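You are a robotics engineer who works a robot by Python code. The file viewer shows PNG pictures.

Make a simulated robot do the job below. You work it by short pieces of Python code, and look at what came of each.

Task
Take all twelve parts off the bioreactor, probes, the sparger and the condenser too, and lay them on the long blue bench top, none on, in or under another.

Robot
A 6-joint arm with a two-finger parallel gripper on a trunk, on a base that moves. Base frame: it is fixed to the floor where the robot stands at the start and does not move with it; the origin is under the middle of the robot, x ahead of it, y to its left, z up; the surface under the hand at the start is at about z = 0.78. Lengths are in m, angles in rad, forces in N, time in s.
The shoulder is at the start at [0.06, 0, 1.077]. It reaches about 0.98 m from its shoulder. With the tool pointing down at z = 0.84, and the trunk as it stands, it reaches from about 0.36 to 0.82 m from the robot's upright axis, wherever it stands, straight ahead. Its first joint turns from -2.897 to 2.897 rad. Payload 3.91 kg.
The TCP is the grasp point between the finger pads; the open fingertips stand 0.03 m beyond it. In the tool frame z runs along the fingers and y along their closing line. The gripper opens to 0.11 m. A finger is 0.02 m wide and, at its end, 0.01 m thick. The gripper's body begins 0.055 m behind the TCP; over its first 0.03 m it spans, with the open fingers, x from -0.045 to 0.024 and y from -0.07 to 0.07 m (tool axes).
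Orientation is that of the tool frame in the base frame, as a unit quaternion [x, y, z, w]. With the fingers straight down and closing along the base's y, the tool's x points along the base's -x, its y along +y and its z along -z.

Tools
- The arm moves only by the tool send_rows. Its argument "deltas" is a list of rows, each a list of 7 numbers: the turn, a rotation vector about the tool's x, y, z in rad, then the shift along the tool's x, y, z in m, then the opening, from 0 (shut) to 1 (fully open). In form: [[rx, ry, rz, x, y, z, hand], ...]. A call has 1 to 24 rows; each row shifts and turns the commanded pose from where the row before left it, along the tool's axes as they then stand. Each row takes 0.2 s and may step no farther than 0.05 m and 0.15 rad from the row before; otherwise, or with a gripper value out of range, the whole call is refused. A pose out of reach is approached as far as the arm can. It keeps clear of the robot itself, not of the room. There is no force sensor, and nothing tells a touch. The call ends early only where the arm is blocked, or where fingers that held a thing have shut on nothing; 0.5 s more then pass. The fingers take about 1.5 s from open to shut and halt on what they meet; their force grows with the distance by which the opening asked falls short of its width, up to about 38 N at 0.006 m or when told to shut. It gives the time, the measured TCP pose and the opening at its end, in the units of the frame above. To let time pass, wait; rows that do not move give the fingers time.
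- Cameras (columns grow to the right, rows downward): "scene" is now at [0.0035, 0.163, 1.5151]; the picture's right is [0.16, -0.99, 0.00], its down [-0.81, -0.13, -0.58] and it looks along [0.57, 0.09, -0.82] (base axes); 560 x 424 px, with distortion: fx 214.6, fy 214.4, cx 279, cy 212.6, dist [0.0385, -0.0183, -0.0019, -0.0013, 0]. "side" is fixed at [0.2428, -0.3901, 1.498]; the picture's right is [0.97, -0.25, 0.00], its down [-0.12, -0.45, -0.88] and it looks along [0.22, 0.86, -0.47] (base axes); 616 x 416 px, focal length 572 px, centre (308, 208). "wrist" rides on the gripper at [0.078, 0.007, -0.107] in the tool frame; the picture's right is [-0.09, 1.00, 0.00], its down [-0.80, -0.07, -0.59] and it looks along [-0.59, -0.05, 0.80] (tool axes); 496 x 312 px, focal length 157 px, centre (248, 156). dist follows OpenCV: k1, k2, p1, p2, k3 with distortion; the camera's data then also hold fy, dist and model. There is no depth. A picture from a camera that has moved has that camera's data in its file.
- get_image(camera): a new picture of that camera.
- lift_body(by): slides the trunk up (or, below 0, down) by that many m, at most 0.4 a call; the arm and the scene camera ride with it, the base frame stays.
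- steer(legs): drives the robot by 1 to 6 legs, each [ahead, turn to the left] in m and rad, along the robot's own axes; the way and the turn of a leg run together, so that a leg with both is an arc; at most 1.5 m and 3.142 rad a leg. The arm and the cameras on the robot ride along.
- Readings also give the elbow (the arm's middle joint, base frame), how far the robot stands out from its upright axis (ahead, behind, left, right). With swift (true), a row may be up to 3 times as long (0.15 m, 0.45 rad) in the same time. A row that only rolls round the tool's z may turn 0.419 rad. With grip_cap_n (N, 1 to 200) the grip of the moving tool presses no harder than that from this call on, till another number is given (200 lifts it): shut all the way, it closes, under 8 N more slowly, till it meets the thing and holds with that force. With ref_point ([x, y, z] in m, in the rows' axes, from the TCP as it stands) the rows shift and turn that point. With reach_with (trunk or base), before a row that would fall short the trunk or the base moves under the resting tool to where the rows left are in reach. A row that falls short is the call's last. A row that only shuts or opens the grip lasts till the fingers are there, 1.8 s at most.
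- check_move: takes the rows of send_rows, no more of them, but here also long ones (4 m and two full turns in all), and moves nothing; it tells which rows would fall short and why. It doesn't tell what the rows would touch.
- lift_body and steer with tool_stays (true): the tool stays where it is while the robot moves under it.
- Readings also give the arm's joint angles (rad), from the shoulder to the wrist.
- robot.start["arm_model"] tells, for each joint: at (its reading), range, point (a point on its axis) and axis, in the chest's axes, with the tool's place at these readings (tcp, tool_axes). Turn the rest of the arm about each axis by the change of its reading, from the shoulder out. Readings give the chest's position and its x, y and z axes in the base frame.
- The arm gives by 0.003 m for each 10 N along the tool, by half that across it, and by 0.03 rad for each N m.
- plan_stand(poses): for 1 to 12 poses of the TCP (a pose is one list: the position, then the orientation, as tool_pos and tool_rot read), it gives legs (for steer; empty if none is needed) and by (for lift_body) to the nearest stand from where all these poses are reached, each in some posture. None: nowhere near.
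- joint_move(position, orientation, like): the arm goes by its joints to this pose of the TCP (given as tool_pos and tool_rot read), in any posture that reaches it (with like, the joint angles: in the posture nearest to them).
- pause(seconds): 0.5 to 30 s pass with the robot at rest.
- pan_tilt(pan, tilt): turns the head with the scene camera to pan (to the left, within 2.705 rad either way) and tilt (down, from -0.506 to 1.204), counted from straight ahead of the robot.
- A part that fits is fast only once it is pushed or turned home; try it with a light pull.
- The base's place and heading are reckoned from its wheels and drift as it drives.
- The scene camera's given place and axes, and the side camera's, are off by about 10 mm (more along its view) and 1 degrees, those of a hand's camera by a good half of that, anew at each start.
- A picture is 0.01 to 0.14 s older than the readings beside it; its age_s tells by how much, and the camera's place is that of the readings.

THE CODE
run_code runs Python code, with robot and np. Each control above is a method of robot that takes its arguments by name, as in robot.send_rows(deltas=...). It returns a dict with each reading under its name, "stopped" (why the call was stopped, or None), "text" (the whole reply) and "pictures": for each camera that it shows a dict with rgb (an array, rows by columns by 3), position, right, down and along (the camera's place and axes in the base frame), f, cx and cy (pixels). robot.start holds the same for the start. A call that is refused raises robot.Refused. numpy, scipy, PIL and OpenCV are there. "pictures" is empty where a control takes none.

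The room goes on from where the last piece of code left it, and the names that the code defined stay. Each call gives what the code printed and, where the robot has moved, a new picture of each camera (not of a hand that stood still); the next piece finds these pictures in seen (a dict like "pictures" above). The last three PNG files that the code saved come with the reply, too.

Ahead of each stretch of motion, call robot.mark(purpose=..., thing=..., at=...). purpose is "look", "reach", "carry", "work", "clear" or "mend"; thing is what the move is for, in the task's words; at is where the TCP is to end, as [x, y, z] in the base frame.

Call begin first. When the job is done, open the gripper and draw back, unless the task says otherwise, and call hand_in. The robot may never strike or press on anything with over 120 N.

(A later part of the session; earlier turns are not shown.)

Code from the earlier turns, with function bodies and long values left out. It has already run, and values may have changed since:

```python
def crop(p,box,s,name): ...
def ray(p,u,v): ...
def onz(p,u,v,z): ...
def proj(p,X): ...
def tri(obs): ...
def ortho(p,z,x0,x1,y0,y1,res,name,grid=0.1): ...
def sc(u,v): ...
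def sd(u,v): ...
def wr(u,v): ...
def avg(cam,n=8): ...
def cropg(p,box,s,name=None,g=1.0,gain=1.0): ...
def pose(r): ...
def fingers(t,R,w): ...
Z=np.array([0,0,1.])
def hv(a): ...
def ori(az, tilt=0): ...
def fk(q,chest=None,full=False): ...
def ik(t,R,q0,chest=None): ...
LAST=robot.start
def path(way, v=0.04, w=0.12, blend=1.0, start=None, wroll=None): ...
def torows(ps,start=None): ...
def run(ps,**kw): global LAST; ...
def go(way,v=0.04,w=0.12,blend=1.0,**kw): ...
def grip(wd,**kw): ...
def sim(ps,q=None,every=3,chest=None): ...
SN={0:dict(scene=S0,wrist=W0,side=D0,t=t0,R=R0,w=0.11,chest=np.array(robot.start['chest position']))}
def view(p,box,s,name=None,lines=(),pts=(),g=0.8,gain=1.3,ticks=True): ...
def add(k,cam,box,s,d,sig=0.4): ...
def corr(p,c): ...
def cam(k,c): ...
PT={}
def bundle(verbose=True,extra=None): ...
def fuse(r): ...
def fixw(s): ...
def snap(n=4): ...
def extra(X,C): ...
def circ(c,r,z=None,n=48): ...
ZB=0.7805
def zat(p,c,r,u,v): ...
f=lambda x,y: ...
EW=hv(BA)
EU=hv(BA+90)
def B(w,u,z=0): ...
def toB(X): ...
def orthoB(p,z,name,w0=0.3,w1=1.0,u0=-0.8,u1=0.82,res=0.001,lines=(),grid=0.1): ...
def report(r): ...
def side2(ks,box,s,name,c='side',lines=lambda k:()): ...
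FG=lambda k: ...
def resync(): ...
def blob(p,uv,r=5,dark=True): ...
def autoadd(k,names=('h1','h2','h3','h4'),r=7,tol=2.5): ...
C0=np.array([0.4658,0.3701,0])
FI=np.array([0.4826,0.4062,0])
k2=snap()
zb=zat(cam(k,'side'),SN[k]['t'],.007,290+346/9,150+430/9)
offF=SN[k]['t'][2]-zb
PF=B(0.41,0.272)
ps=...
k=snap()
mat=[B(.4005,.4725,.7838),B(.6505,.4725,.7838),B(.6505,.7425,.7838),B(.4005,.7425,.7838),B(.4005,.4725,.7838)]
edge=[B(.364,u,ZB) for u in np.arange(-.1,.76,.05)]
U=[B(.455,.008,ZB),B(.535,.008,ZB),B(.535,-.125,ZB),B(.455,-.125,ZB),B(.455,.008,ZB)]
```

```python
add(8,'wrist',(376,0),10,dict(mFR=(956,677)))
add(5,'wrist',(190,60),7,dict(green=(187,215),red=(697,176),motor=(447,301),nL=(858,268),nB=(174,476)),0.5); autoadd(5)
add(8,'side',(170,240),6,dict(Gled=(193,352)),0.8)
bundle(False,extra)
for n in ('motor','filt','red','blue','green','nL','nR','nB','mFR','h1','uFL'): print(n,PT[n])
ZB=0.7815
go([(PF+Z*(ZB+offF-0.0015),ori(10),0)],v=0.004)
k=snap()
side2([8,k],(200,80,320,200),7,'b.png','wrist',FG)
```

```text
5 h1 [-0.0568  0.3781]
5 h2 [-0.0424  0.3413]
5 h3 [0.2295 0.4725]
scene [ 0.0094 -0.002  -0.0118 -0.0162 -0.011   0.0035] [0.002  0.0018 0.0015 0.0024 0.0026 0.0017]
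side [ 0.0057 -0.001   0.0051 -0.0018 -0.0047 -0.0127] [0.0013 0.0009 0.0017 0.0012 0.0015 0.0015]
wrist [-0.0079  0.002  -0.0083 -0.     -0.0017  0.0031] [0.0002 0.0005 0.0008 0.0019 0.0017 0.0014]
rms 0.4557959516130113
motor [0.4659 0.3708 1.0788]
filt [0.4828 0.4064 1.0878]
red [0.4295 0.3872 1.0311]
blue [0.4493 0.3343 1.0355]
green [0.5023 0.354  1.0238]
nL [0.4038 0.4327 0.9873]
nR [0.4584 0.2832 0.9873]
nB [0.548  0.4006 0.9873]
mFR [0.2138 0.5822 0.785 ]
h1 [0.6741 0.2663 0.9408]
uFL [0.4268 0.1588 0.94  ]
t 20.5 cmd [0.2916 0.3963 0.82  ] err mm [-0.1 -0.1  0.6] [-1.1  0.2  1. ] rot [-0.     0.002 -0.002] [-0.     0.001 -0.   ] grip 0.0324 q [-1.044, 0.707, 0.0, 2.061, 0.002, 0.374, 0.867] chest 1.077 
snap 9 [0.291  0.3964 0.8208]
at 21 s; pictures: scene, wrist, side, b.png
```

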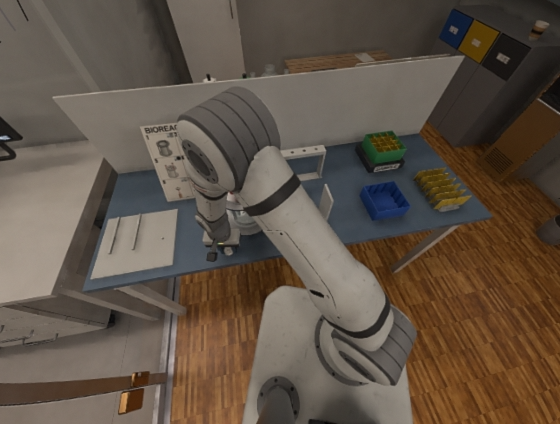

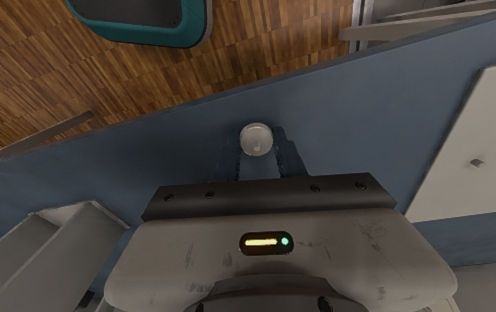

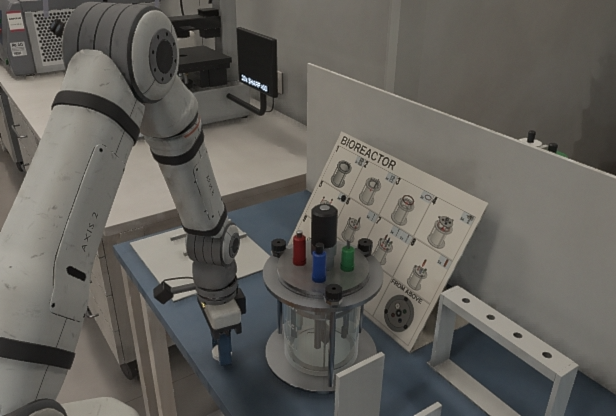

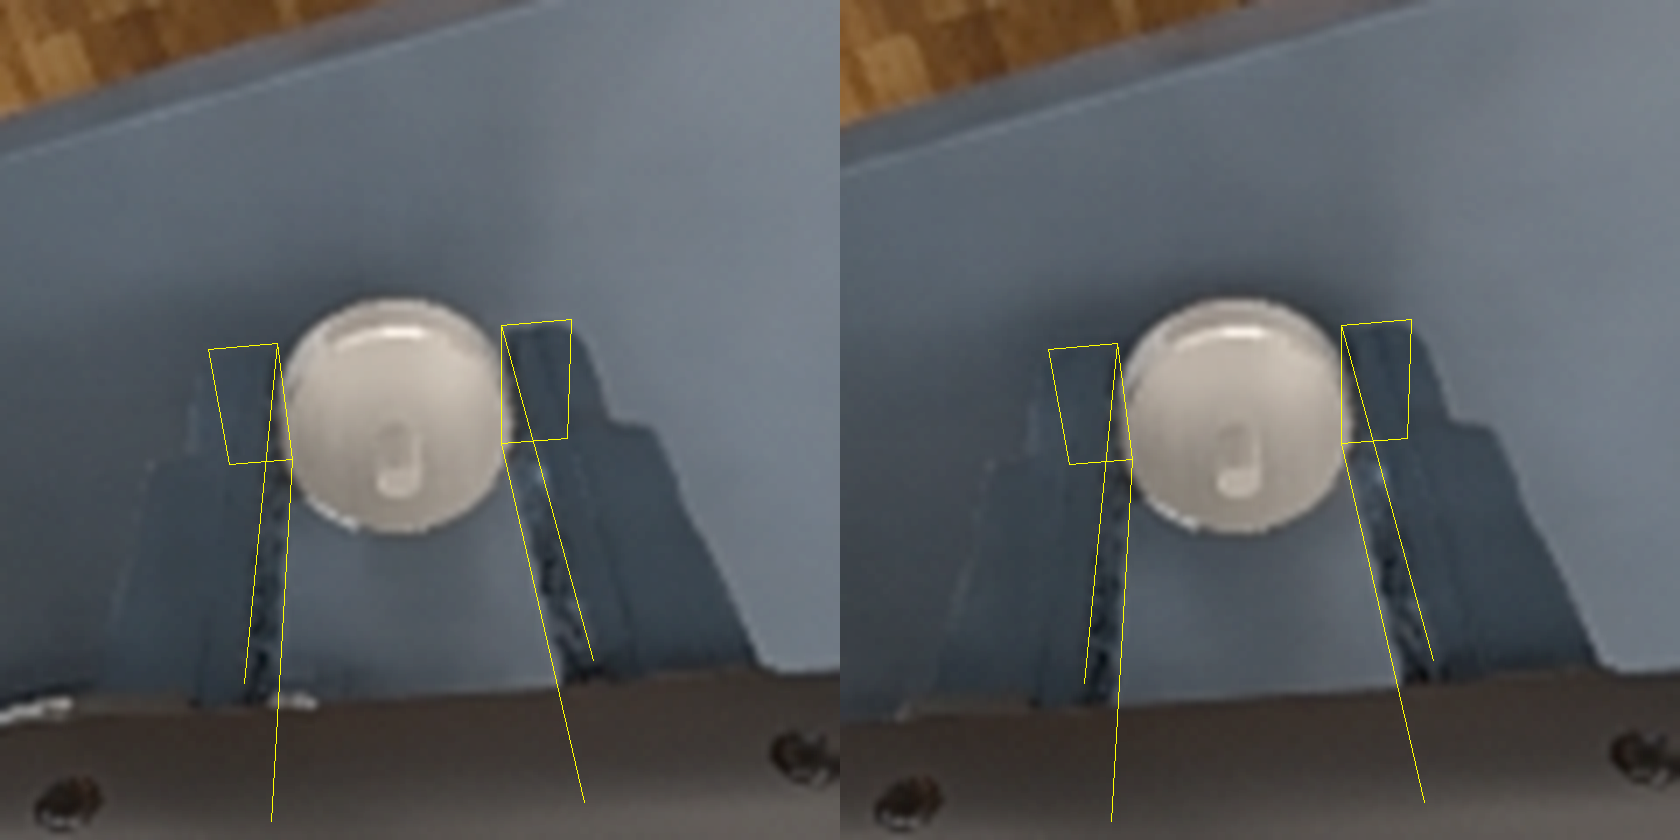

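```python
robot.mark(purpose='clear',thing='filter',at=list(B(0.40,0.272,0.9)))
grip(0.058)
k=snap()
C0=np.array([0.4659,0.3705,0])
robot.mark(purpose='reach',thing='motor',at=list(C0+Z*1.067))
ps=path([(PF+Z*0.87,ori(10),.058),(B(0.395,0.275,0.92),ori(10),.058),(B(0.395,0.275,1.06),ori(10),.058),(B(0.47,0.235,1.135),ori(20),.058),(C0+Z*1.135,ori(30),.058)],v=0.04)
ps+=path([(C0+Z*1.067,ori(30),.058)],v=0.025,start=ps[-1])
run(ps)
k2=snap()
side2([9,k],(200,80,320,200),7,'a.png','wrist',FG)
view(cam(k2,'wrist'),(190,60,330,200),7,'b.png',FG(k2)+[circ(C0,.022,1.073),circ(C0,.008,1.079)])
print(SN[k2]['R'].T@(PT['motor']-SN[k2]['t']))
```

```text
t 21.5 cmd [0.2916 0.3963 0.82  ] err mm [-1.2 -1.3 -0.3] [-0.7  0.9 -0.1] rot [-0.     0.002 -0.002] [-0.001  0.    -0.   ] grip 0.0579 q [-1.044, 0.71, 0.0, 2.059, 0.002, 0.372, 0.867] chest 1.0769 
snap 10 [0.2906 0.3961 0.8198]
t 25.7 cmd [0.4659 0.3705 1.067 ] err mm [0.2 1.1 0. ] [-0.4  1.3  0.4] rot [0.002 0.001 0.002] [-0.    -0.002 -0.   ] grip 0.0579 q [-0.742, 0.452, 0.0, 1.63, 0.0, 1.058, 0.218] chest 1.0769 
snap 11 [0.4658 0.3717 1.0672]
[ 0.0004 -0.0009 -0.0116]
at 26 s; pictures: scene, wrist, side, a.png, b.png
```

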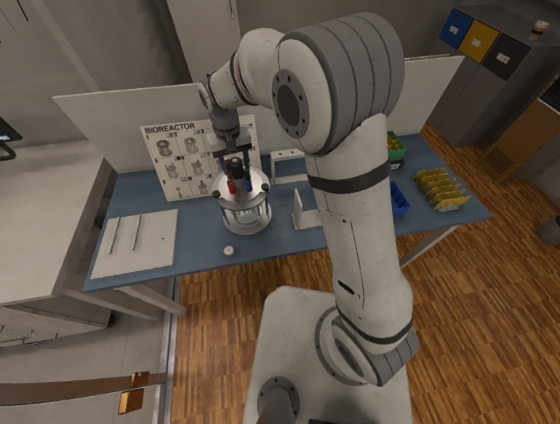

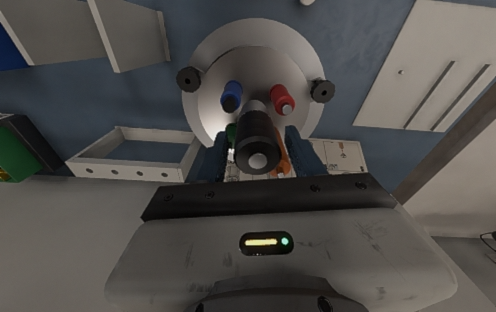

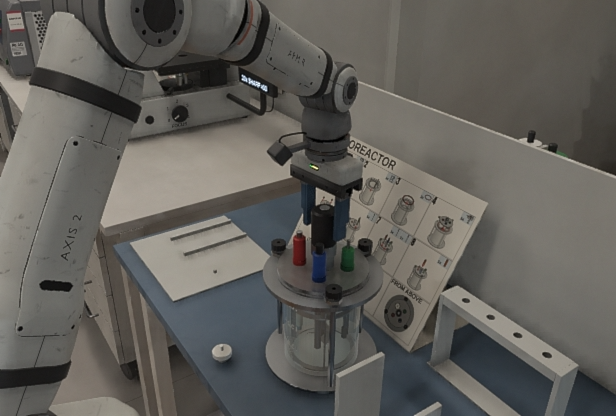

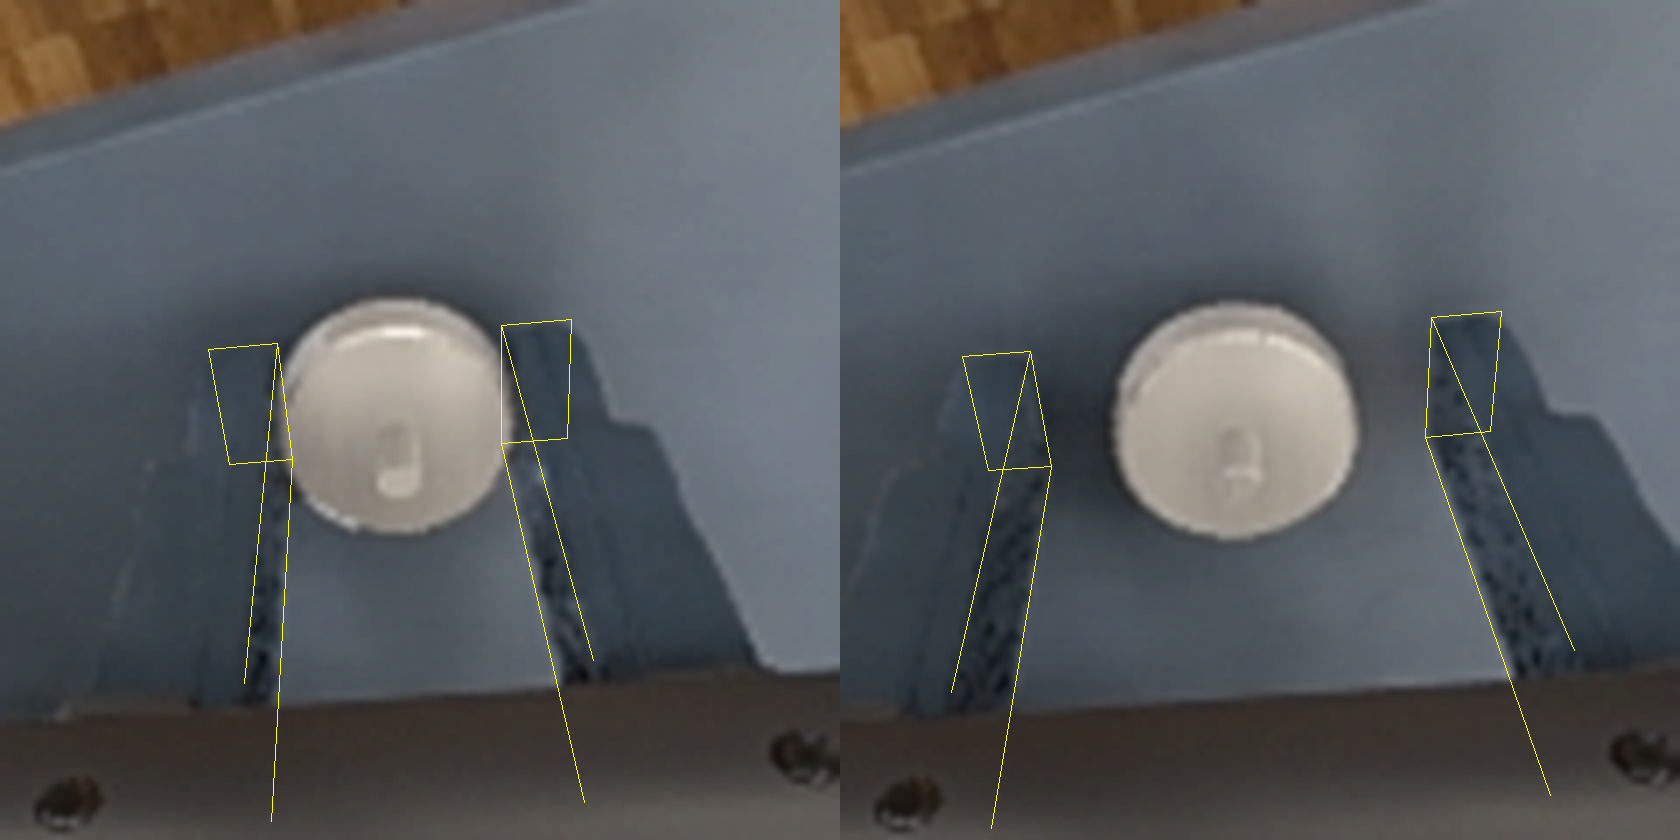

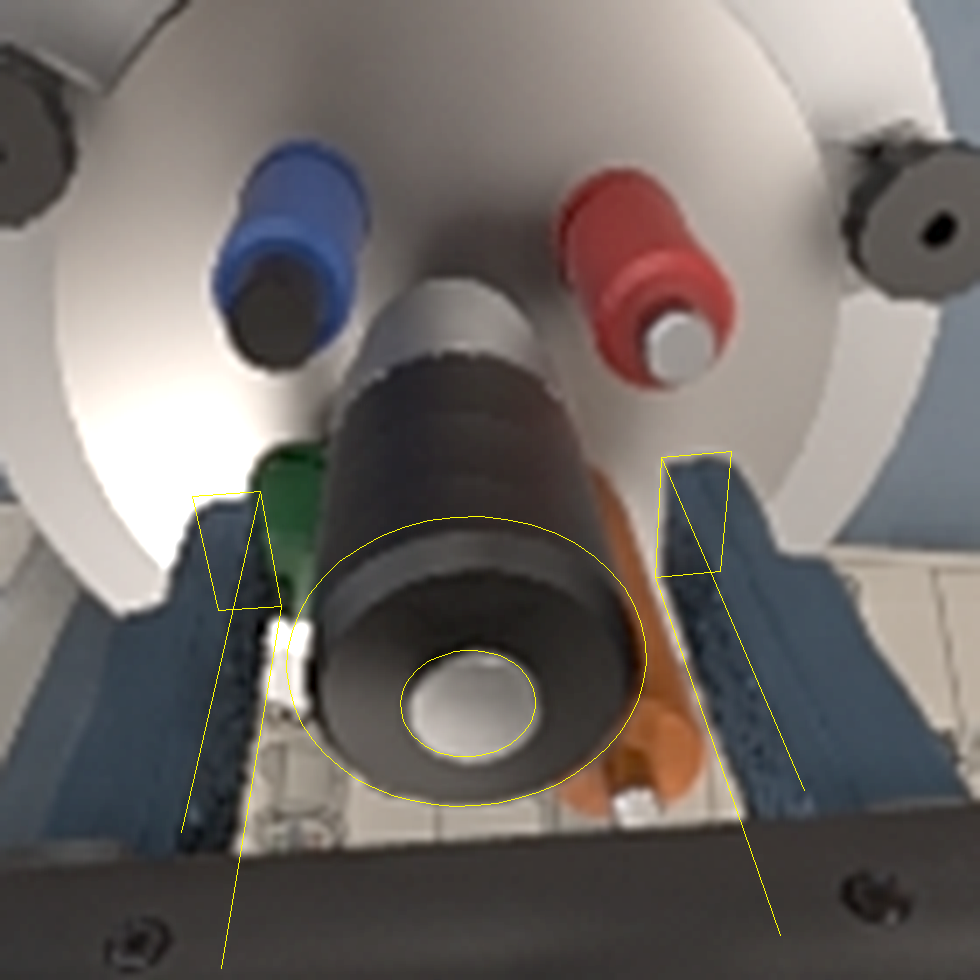

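```python
grip(0,grip_cap_n=200)
k=snap()
robot.mark(purpose='work',thing='motor',at=list(C0+Z*1.10))
go([(C0+Z*1.081,ori(30),0)],v=0.003)
k2=snap()
side2([k,k2],(290,170,370,285),9,'a.png',lines=FG)
side2([k,k2],(200,70,320,200),7,'b.png','wrist',FG)
```

```text
t 27.2 cmd [0.4659 0.3705 1.067 ] err mm [-0.  1.  0.] [-0.4  1.3  0.4] rot [0.002 0.001 0.002] [-0.    -0.002  0.002] grip 0.0411 q [-0.742, 0.452, 0.0, 1.63, 0.0, 1.058, 0.22] chest 1.0769 
snap 12 [0.4657 0.3716 1.0672]
t 28.8 cmd [0.4659 0.3705 1.081 ] err mm [-1.4  0.8 -1.6] [-1.8  0.7 -0.7] rot [ 0.003 -0.003  0.002] [ 0.002 -0.002  0.001] grip 0.0411 q [-0.744, 0.436, 0.0, 1.618, -0.003, 1.086, 0.223] chest 1.0769 
snap 13 [0.4643 0.3712 1.0798]
at 29 s; pictures: scene, wrist, side, a.png, b.png
```

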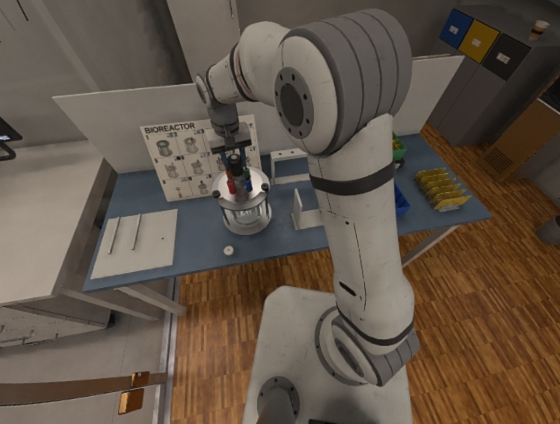

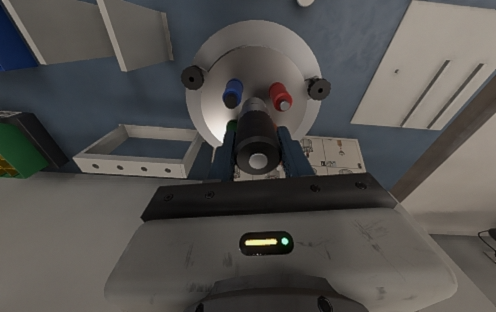

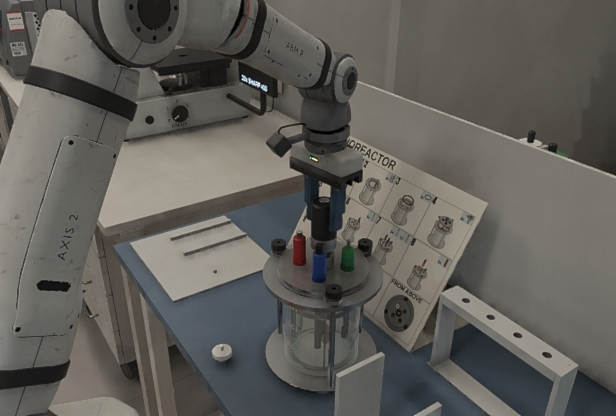

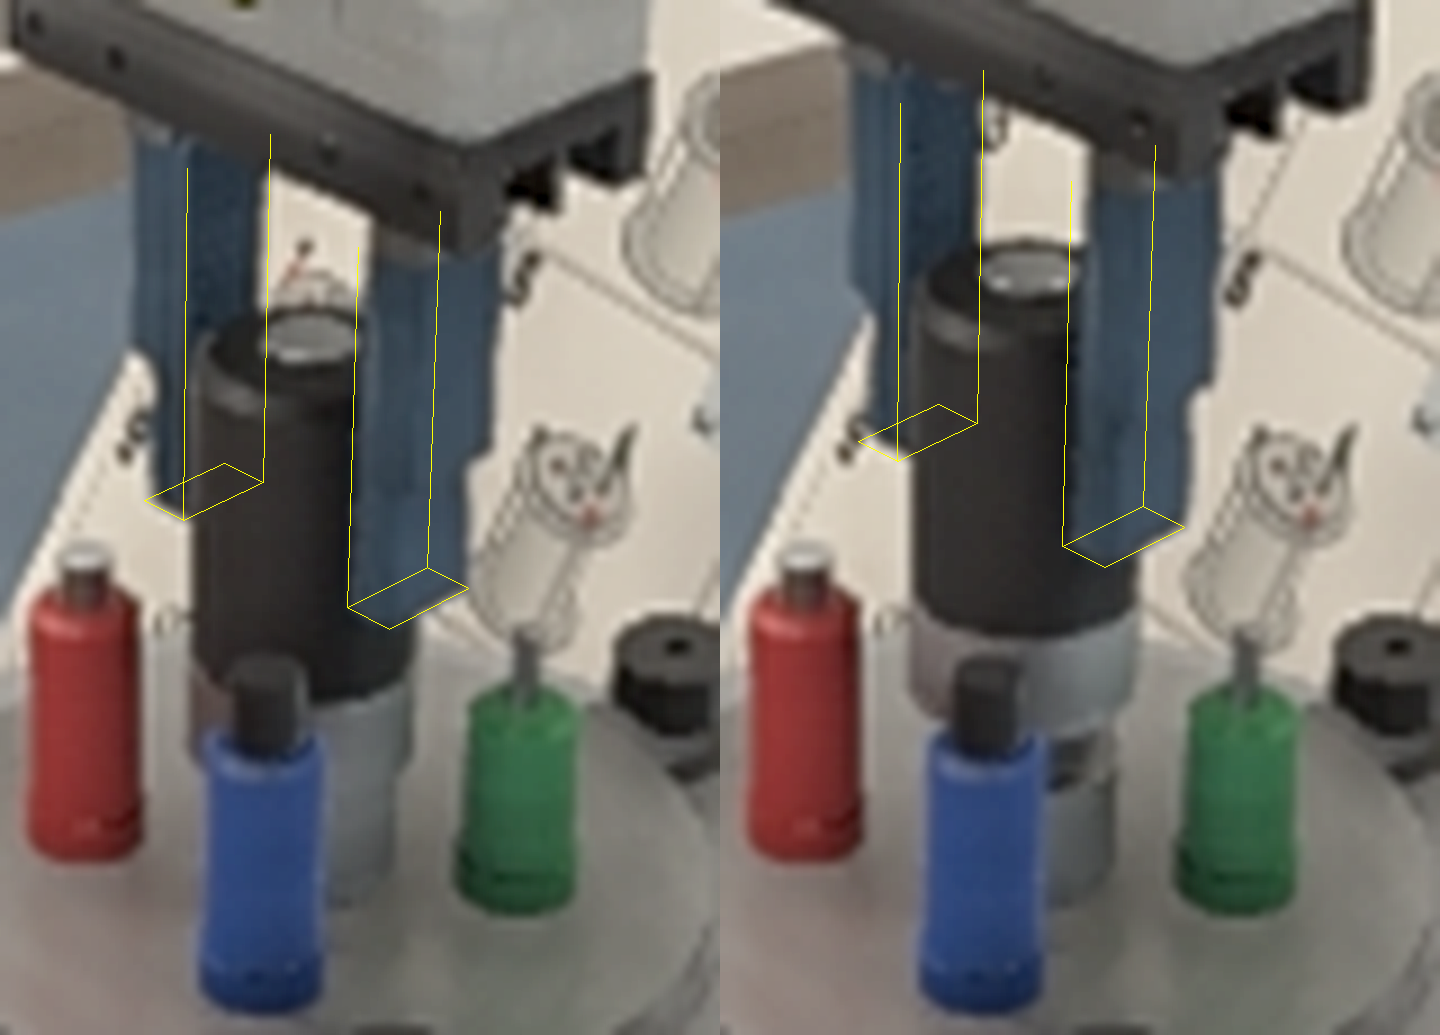

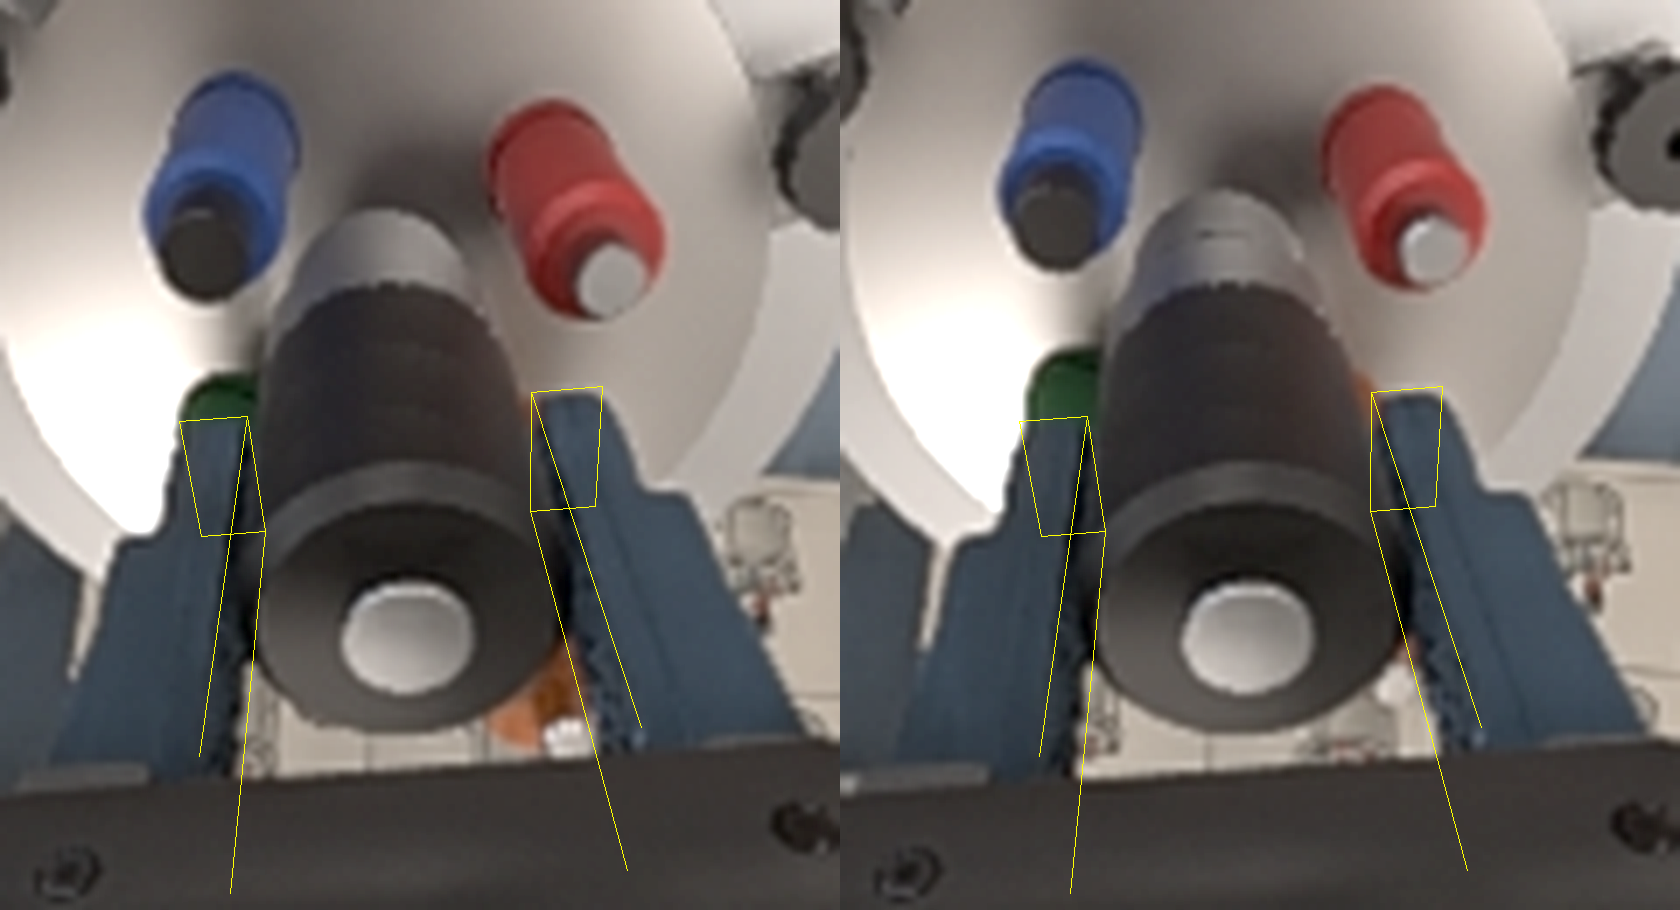

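```python
go([(C0+[0.0007,0,1.099],ori(30),0)],v=0.003)
k=snap()
side2([k2,k],(290,160,370,285),9,'a.png')
side2([k2,k],(200,70,320,200),7,'b.png','wrist',FG)
```

```text
t 31.3 cmd [0.4666 0.3705 1.099 ] err mm [0.6 1.6 0.8] [-0.3  2.   1.8] rot [0.    0.    0.002] [-0.    -0.002  0.002] grip 0.0411 q [-0.742, 0.424, 0.0, 1.578, 0.0, 1.138, 0.22] chest 1.0769 
snap 14 [0.4668 0.3723 1.1003]
at 31 s; pictures: scene, wrist, side, a.png, b.png
```

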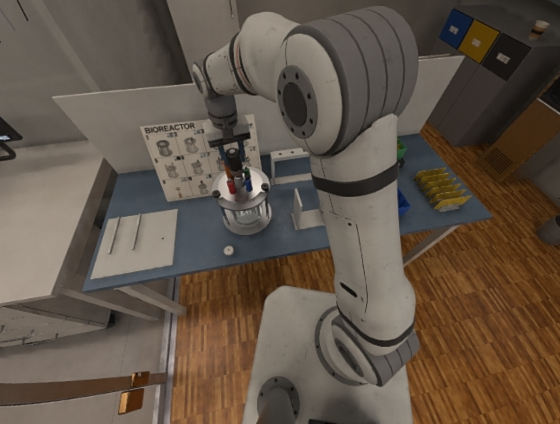

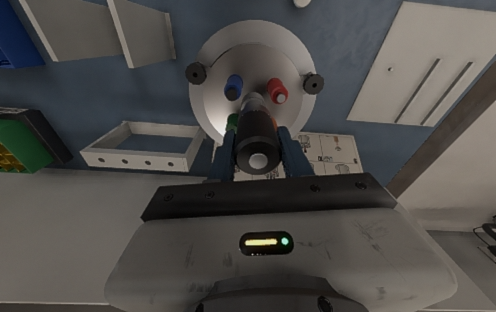

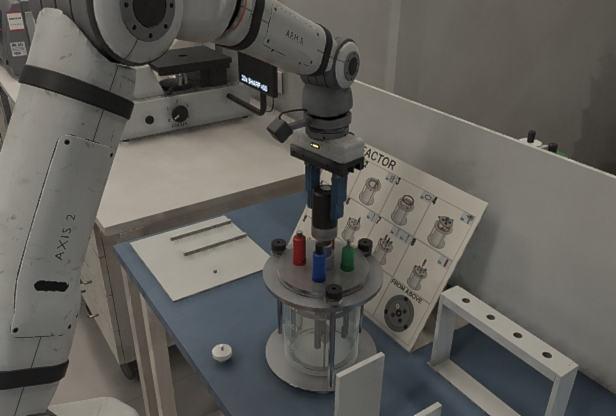

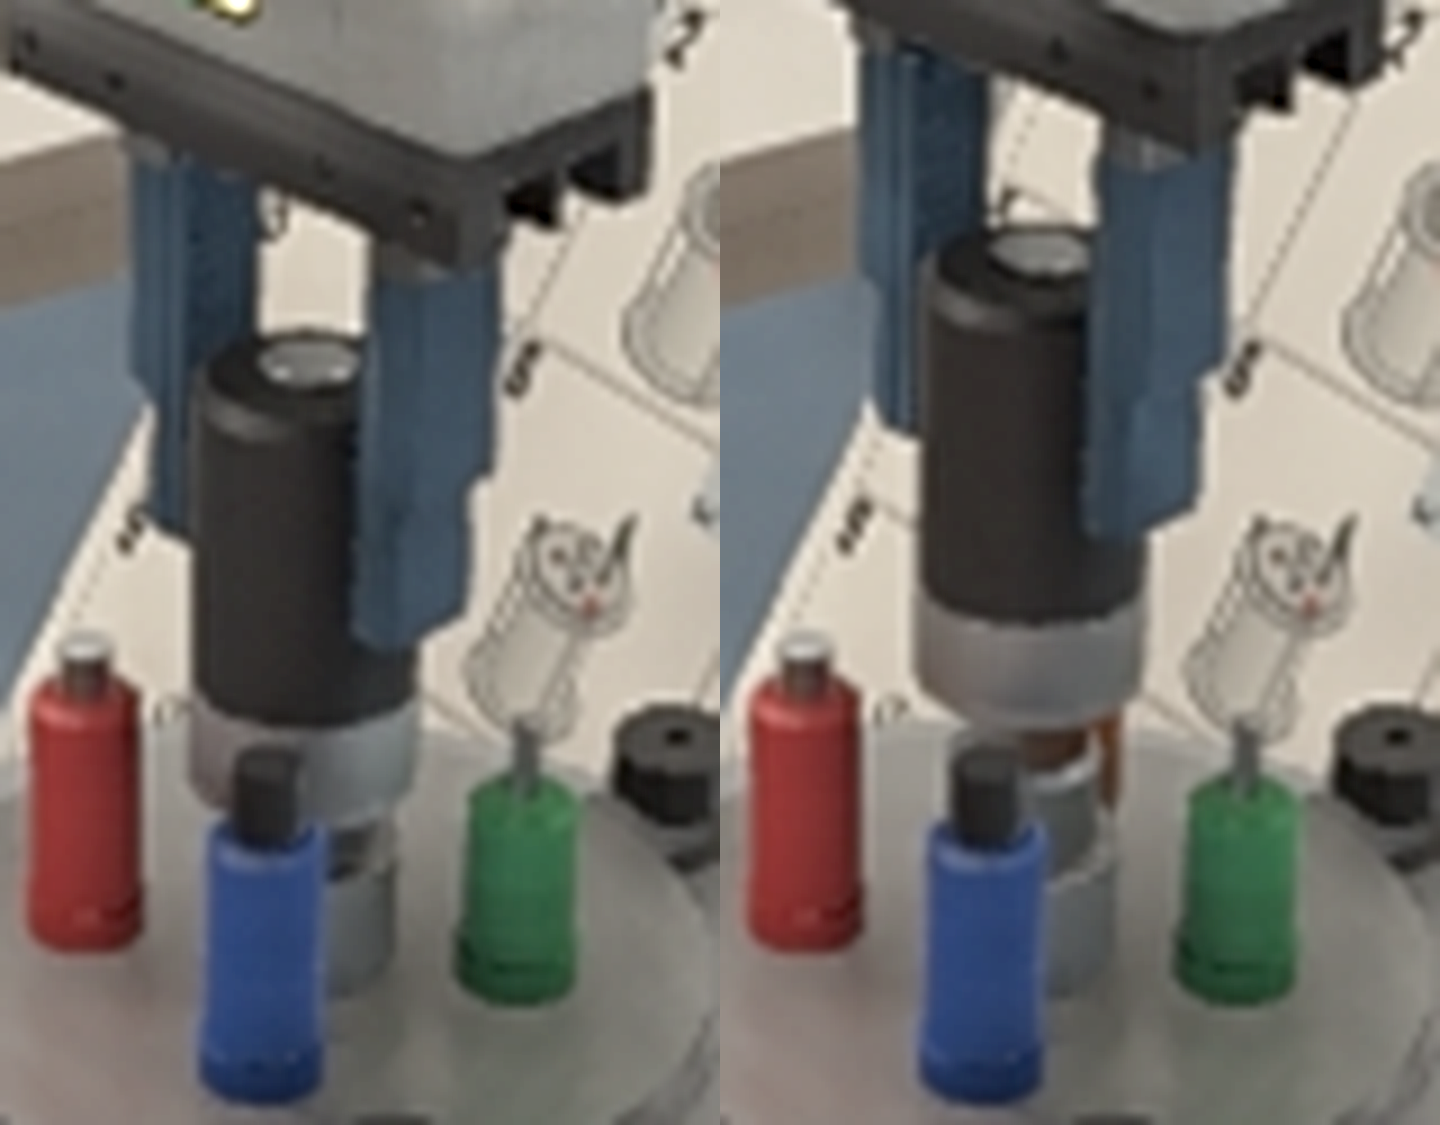

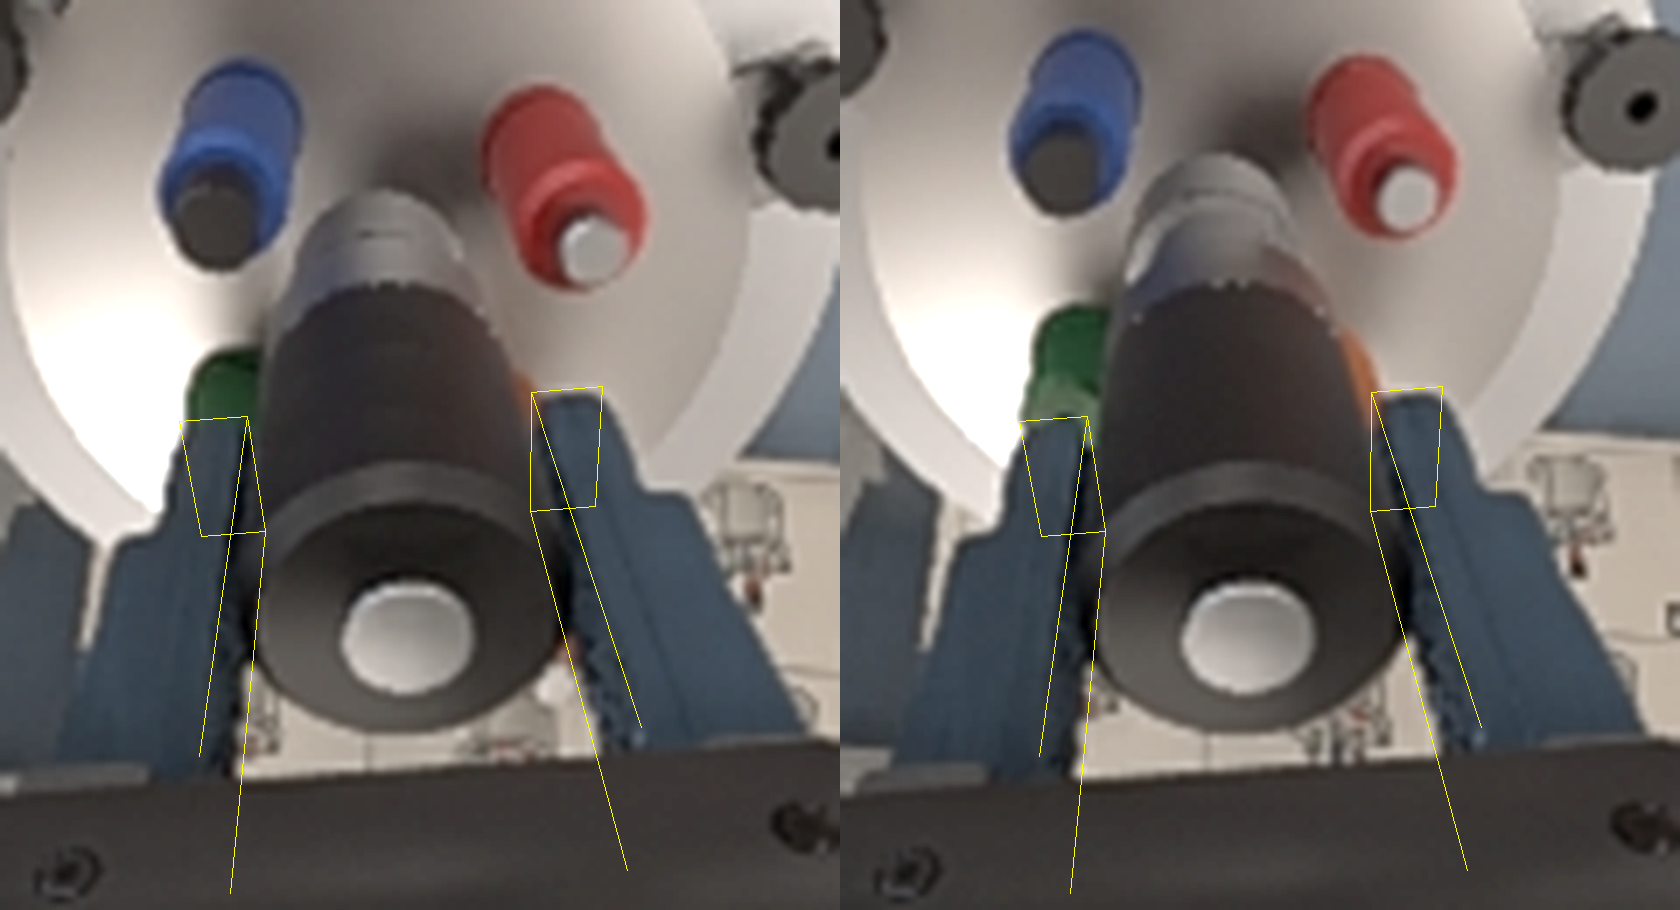

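```python
zb=zat(cam(k,'side'),SN[k]['t'],.02,290+308/9,160+730/9); offM=SN[k]['t'][2]-zb; print(zb,offM)
PM=B(0.415,0.075)
robot.mark(purpose='carry',thing='motor',at=list(PM+Z*(ZB+offM)))
ps=path([(C0+Z*1.135,ori(30),0),(B(0.46,0.11,1.125),ori(24),0),(B(0.405,0.075,1.05),ori(20),0),(B(0.405,0.075,0.92),ori(20),0),(PM+Z*(ZB+offM+0.012),ori(20),0)],v=0.028)
ps+=path([(PM+Z*(ZB+offM-0.0005),ori(20),0)],v=0.005,start=ps[-1],blend=0.5)
sim(ps); run(ps)
k2=snap()
side2([k,k2],(200,70,320,200),7,'b.png','wrist',FG)
```

```text
1.0289 0.07141025011492852
0 [0.466 0.37  1.106] [-0.74  0.42  0.    1.57  0.    1.15  0.22] dq 0.01 
3 [0.442 0.334 1.132] [-0.72  0.3   0.    1.68  0.    1.16  0.23] dq 0.09 
6 [0.399 0.269 1.123] [-0.67  0.13  0.    1.93  0.    1.08  0.25] dq 0.08 
9 [0.365 0.224 1.07 ] [-0.63  0.07  0.    2.17  0.    0.91  0.27] dq 0.08 
12 [0.355 0.21  0.997] [-0.62  0.16  0.    2.3   0.    0.68  0.27] dq 0.08 
15 [0.356 0.21  0.917] [-0.62  0.35  0.    2.35  0.    0.44  0.27] dq 0.08 
18 [0.364 0.213 0.865] [-0.61  0.5   0.    2.34  0.    0.31  0.26] dq 0.02 
21 [0.364 0.213 0.854] [-0.61  0.52  0.    2.34  0.    0.28  0.26] dq 0.01 
22 [0.364 0.213 0.852] [-0.61  0.53  0.    2.34  0.    0.28  0.26] dq 0.01 
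t 36.4 cmd [0.3639 0.2131 0.8524] err mm [-1.9  1.   0.1] [-1.6  0.4  0.2] rot [-0.002 -0.    -0.003] [-0.002 -0.001 -0.003] grip 0.0411 q [-0.614, 0.527, 0.0, 2.342, 0.005, 0.271, 0.257] chest 1.0769 
snap 15 [0.3622 0.2138 0.8526]
at 36 s; pictures: scene, wrist, side, b.png
```

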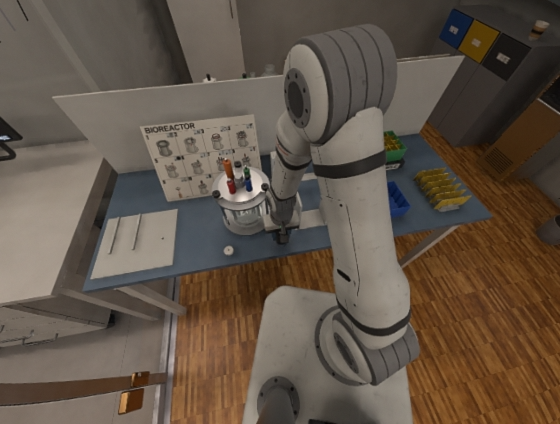

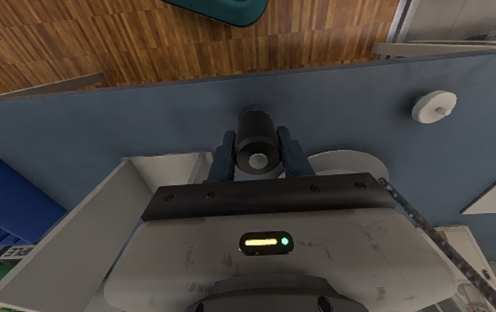

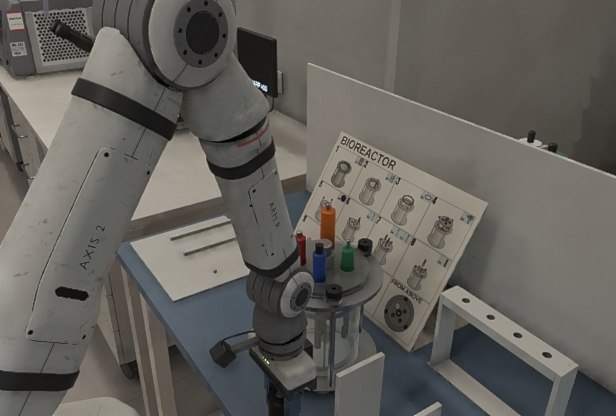

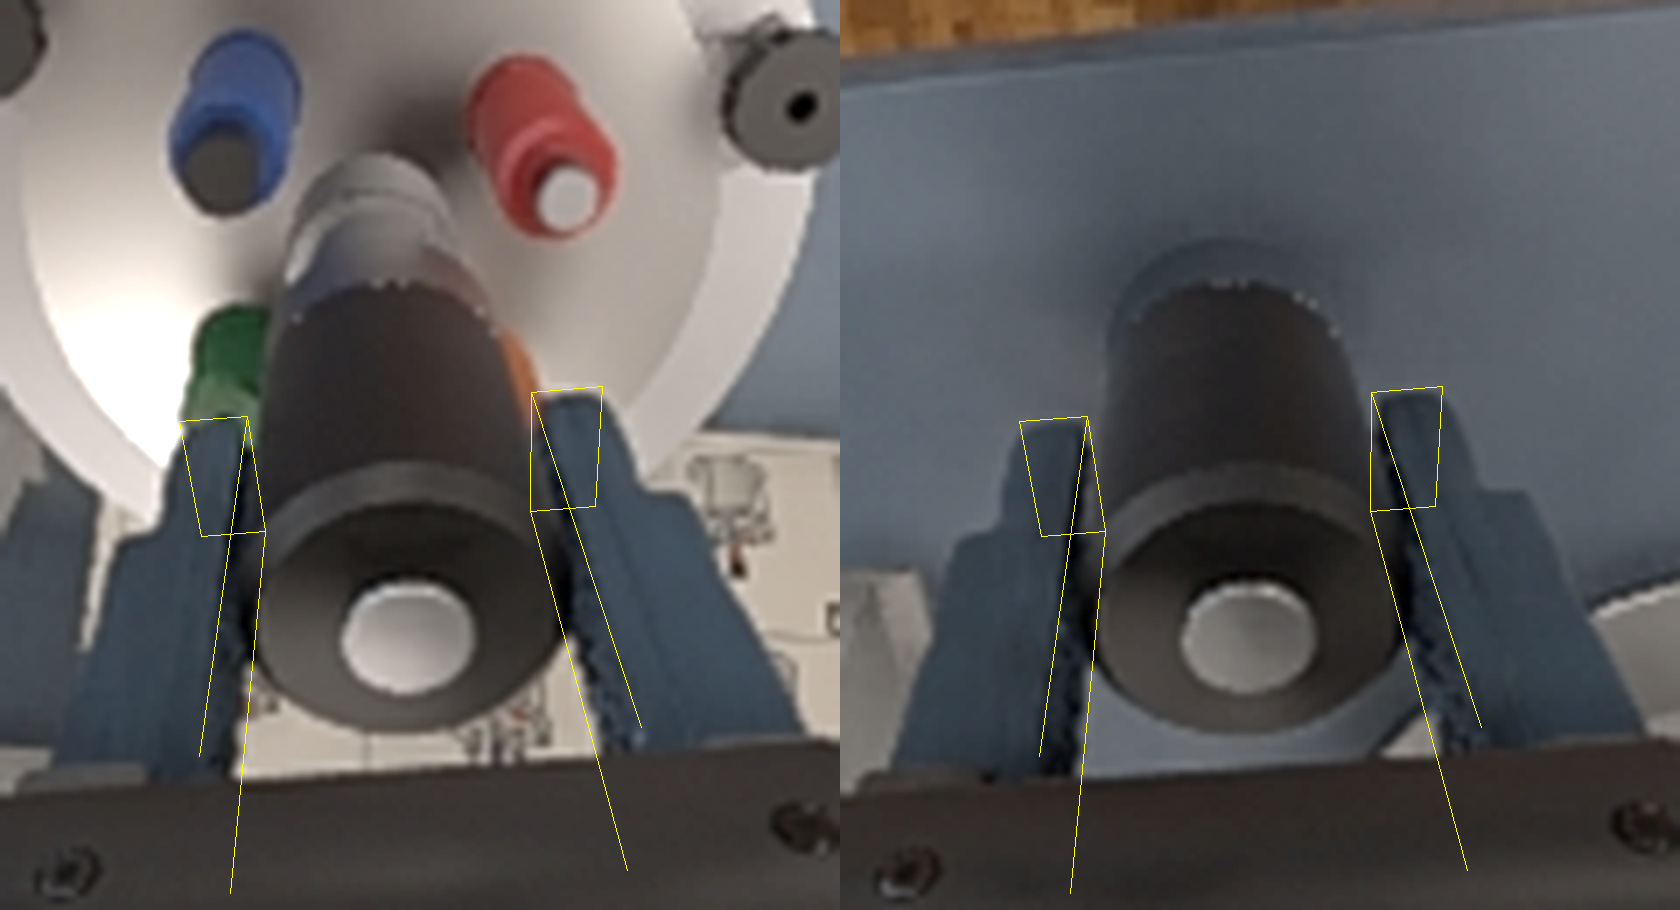

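```python
robot.mark(purpose='clear',thing='motor',at=list(PM+Z*0.93))
grip(0.056)
k=snap()
side2([k2,k],(200,70,320,200),7,'b.png','wrist',FG)
CO=np.array([0.4828,0.4064,0])
view(cam(k,'side'),(295,190,375,290),10,'a.png',[circ(CO,.0115,1.054),circ(C0,.0115,1.012),circ(C0,.015,.996)])
def boxpts(lo,hi,st=0.008):
    ax=[np.linspace(a,b,max(2,int(np.ceil((b-a)/st))+1)) for a,b in zip(lo,hi)]
    G=np.stack(np.meshgrid(*ax,indexing='ij'),-1).reshape(-1,3); m=(np.isclose(G,lo)|np.isclose(G,hi)).any(1); return G[m]
def cylpts(r,z0,z1,st=0.01):
    return np.concatenate([circ([0,0,0],r,z,max(8,int(2*np.pi*r/0.008))) for z in np.linspace(z0,z1,max(2,int(abs(z1-z0)/st)+1))])
HB={'body':boxpts([-.047,-.06,-.108],[.025,.06,-.055]),'cam':boxpts([.06,-.022,-.15],[.11,.025,-.10]),'wrist':np.concatenate([cylpts(.038,-.14,-.108),cylpts(.046,-.17,-.14),cylpts(.058,-.25,-.17)])}
def sdbox(P,lo,hi):
    Q=np.stack([P@EW,P@EU,P[:,2]],1); d=np.maximum(np.array(lo)-Q,Q-np.array(hi)); return np.linalg.norm(np.maximum(d,0),axis=1)+np.minimum(d.max(1),0)
def sdcyl(P,c,r,z0,z1):
    d=np.stack([np.hypot(P[:,0]-c[0],P[:,1]-c[1])-r,np.maximum(z0-P[:,2],P[:,2]-z1)],1); return np.linalg.norm(np.maximum(d,0),axis=1)+np.minimum(d.max(1),0)
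def sdseg(P,a,b,r):
    s=np.clip((P-a)@(b-a)/((b-a)@(b-a)),0,1); return np.linalg.norm(P-a-s[:,None]*(b-a),axis=1)-r
def sdposter(P):
    w=P@EW-.695;z=P[:,2]-.785; d=np.stack([-(w*.866-z*.5),np.maximum(.095-P@EU,P@EU-.52),P[:,2]-1.047],1); return np.linalg.norm(np.maximum(d,0),axis=1)+np.minimum(d.max(1),0)
ENV={'bench':lambda P:sdbox(P,[.365,-.79,.75],[.92,.76,ZB]),'wall':lambda P:sdbox(P,[.91,-.79,.75],[.93,.76,1.13]),'poster':sdposter,
'mat':lambda P:sdbox(P,[.4,.472,.78],[.65,.742,.785]),'cradleL':lambda P:sdbox(P,[.455,-.007,.78],[.536,.003,.941]),'cradleR':lambda P:sdbox(P,[.455,-.12,.78],[.536,-.11,.941]),'rack':lambda P:sdbox(P,[.703,-.17,.78],[.745,.055,.942]),
'bluebox':lambda P:sdbox(P,[.438,-.445,.78],[.575,-.305,.84]),'scale':lambda P:sdbox(P,[.69,-.58,.78],[.88,-.398,.88]),
'flange':lambda P:sdcyl(P,C0,.1,.953,.962),'plate':lambda P:sdcyl(P,C0,.076,.96,.972),'stand':lambda P:sdcyl(P,C0,.093,.78,.96),'foot':lambda P:sdcyl(P,C0,.1,.78,.792),
'hub':lambda P:np.minimum(sdcyl(P,C0,.015,.97,.996),sdcyl(P,C0,.0115,.97,1.013)),
'motor':lambda P:sdcyl(P,PM,.022,.78,.866),'filter':lambda P:sdcyl(P,PF,.018,.78,.815),'cond':lambda P:sdcyl(P,CO,.012,.97,1.063)}
for n,zt in (('red',1.032),('blue',1.036),('green',1.024)): ENV[n]=lambda P,n=n,zt=zt:sdcyl(P,PT[n],.01,.97,zt)
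for n in ('nL','nR','nB'): ENV[n]=lambda P,n=n:sdcyl(P,PT[n],.0125,.96,.988)
def clear(ps,skip=(),held=None,q=None,lim=0.03,hskip=()):
    q=np.array(LAST['joint angles']) if q is None else q; best={}
    for i,(t,R,wd) in enumerate(ps):
        wd=max(wd,0.02); parts=dict(HB)
        f=np.concatenate([boxpts([-.01,wd/2,.008],[.01,wd/2+.01,.03],.004),boxpts([-.015,wd/2,-.055],[.01,wd/2+.015,.008],.005)]); parts['fing']=np.concatenate([f,f*[1,-1,1]])
        if held is not None: parts['held']=held
        Wp={n:(P@R.T+t,0) for n,P in parts.items()}
        q,e=ik(t,R,q); J=fk(q,full=True)[2]; Wp['fore']=(np.linspace(J[5],J[5]+(J[4]-J[5])*1.45,15),0.055)
        for n,(P,r_) in Wp.items():
            for m,fn in ENV.items():
                if m in skip or (n=='held' and m in hskip): continue
                d=fn(P).min()-r_
                if d<best.get((n,m),(lim,))[0]: best[n,m]=(d,i)
    print('clearances:',', '.join('%s-%s %.0fmm@%d'%(a,b,d*1e3,i) for (a,b),(d,i) in sorted(best.items(),key=lambda x:x[1])))
GZ=0.023
def at(G,R,wd,back=0,gz=None): return (np.array(G)-R[:,2]*((GZ if gz is None else gz)+back),R,wd)
Rg=ori(20,60); G=CO+Z*1.036
ps=path([(PM+Z*0.91,ori(20),.056),(B(.405,.075,0.95),ori(20),.05),(B(.41,.085,1.05),ori(20,10),.044),(B(.46,.17,1.12),ori(20,45),.04),at(G,Rg,.04,.06),at(G,Rg,.04,.03)])
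sim(ps); clear(ps); print(robot.check_move(deltas=torows(ps))['text'])
```

```text
t 37.2 cmd [0.3639 0.2131 0.8524] err mm [-1.7  1.2 -0. ] [-0.7  1.1  0.6] rot [-0.002 -0.    -0.003] [-0.002 -0.003 -0.003] grip 0.0557 q [-0.614, 0.527, 0.0, 2.34, 0.005, 0.271, 0.257] chest 1.077 
snap 16 [0.3627 0.2142 0.8527]
0 [0.364 0.213 0.862] [-0.61  0.5   0.    2.34  0.    0.3   0.26] dq 0.03 
3 [0.356 0.212 0.963] [-0.63  0.23  0.    2.34 -0.02  0.54  0.29] dq 0.10 
6 [0.358 0.232 1.057] [-0.71 -0.01  0.    2.32 -0.15  0.6   0.48] dq 0.09 
9 [0.368 0.285 1.096] [-0.89 -0.06  0.    2.34 -0.7   0.45  1.11] dq 0.26 
12 [0.394 0.349 1.099] [-1.02  0.08  0.    2.32 -1.67  0.52  2.14] dq 0.39 
15 [0.44  0.391 1.062] [-1.    0.3   0.    2.24 -2.07  0.64  2.53] dq 0.02 
clearances: fing-motor 6mm@1, body-cradleL 12mm@0, fing-cond 13mm@15, body-flange 16mm@0, fing-blue 20mm@15, fing-red 22mm@14, body-stand 23mm@0, fing-hub 26mm@15
every row is in reach
at 37 s; pictures: scene, wrist, side, b.png, a.png
```

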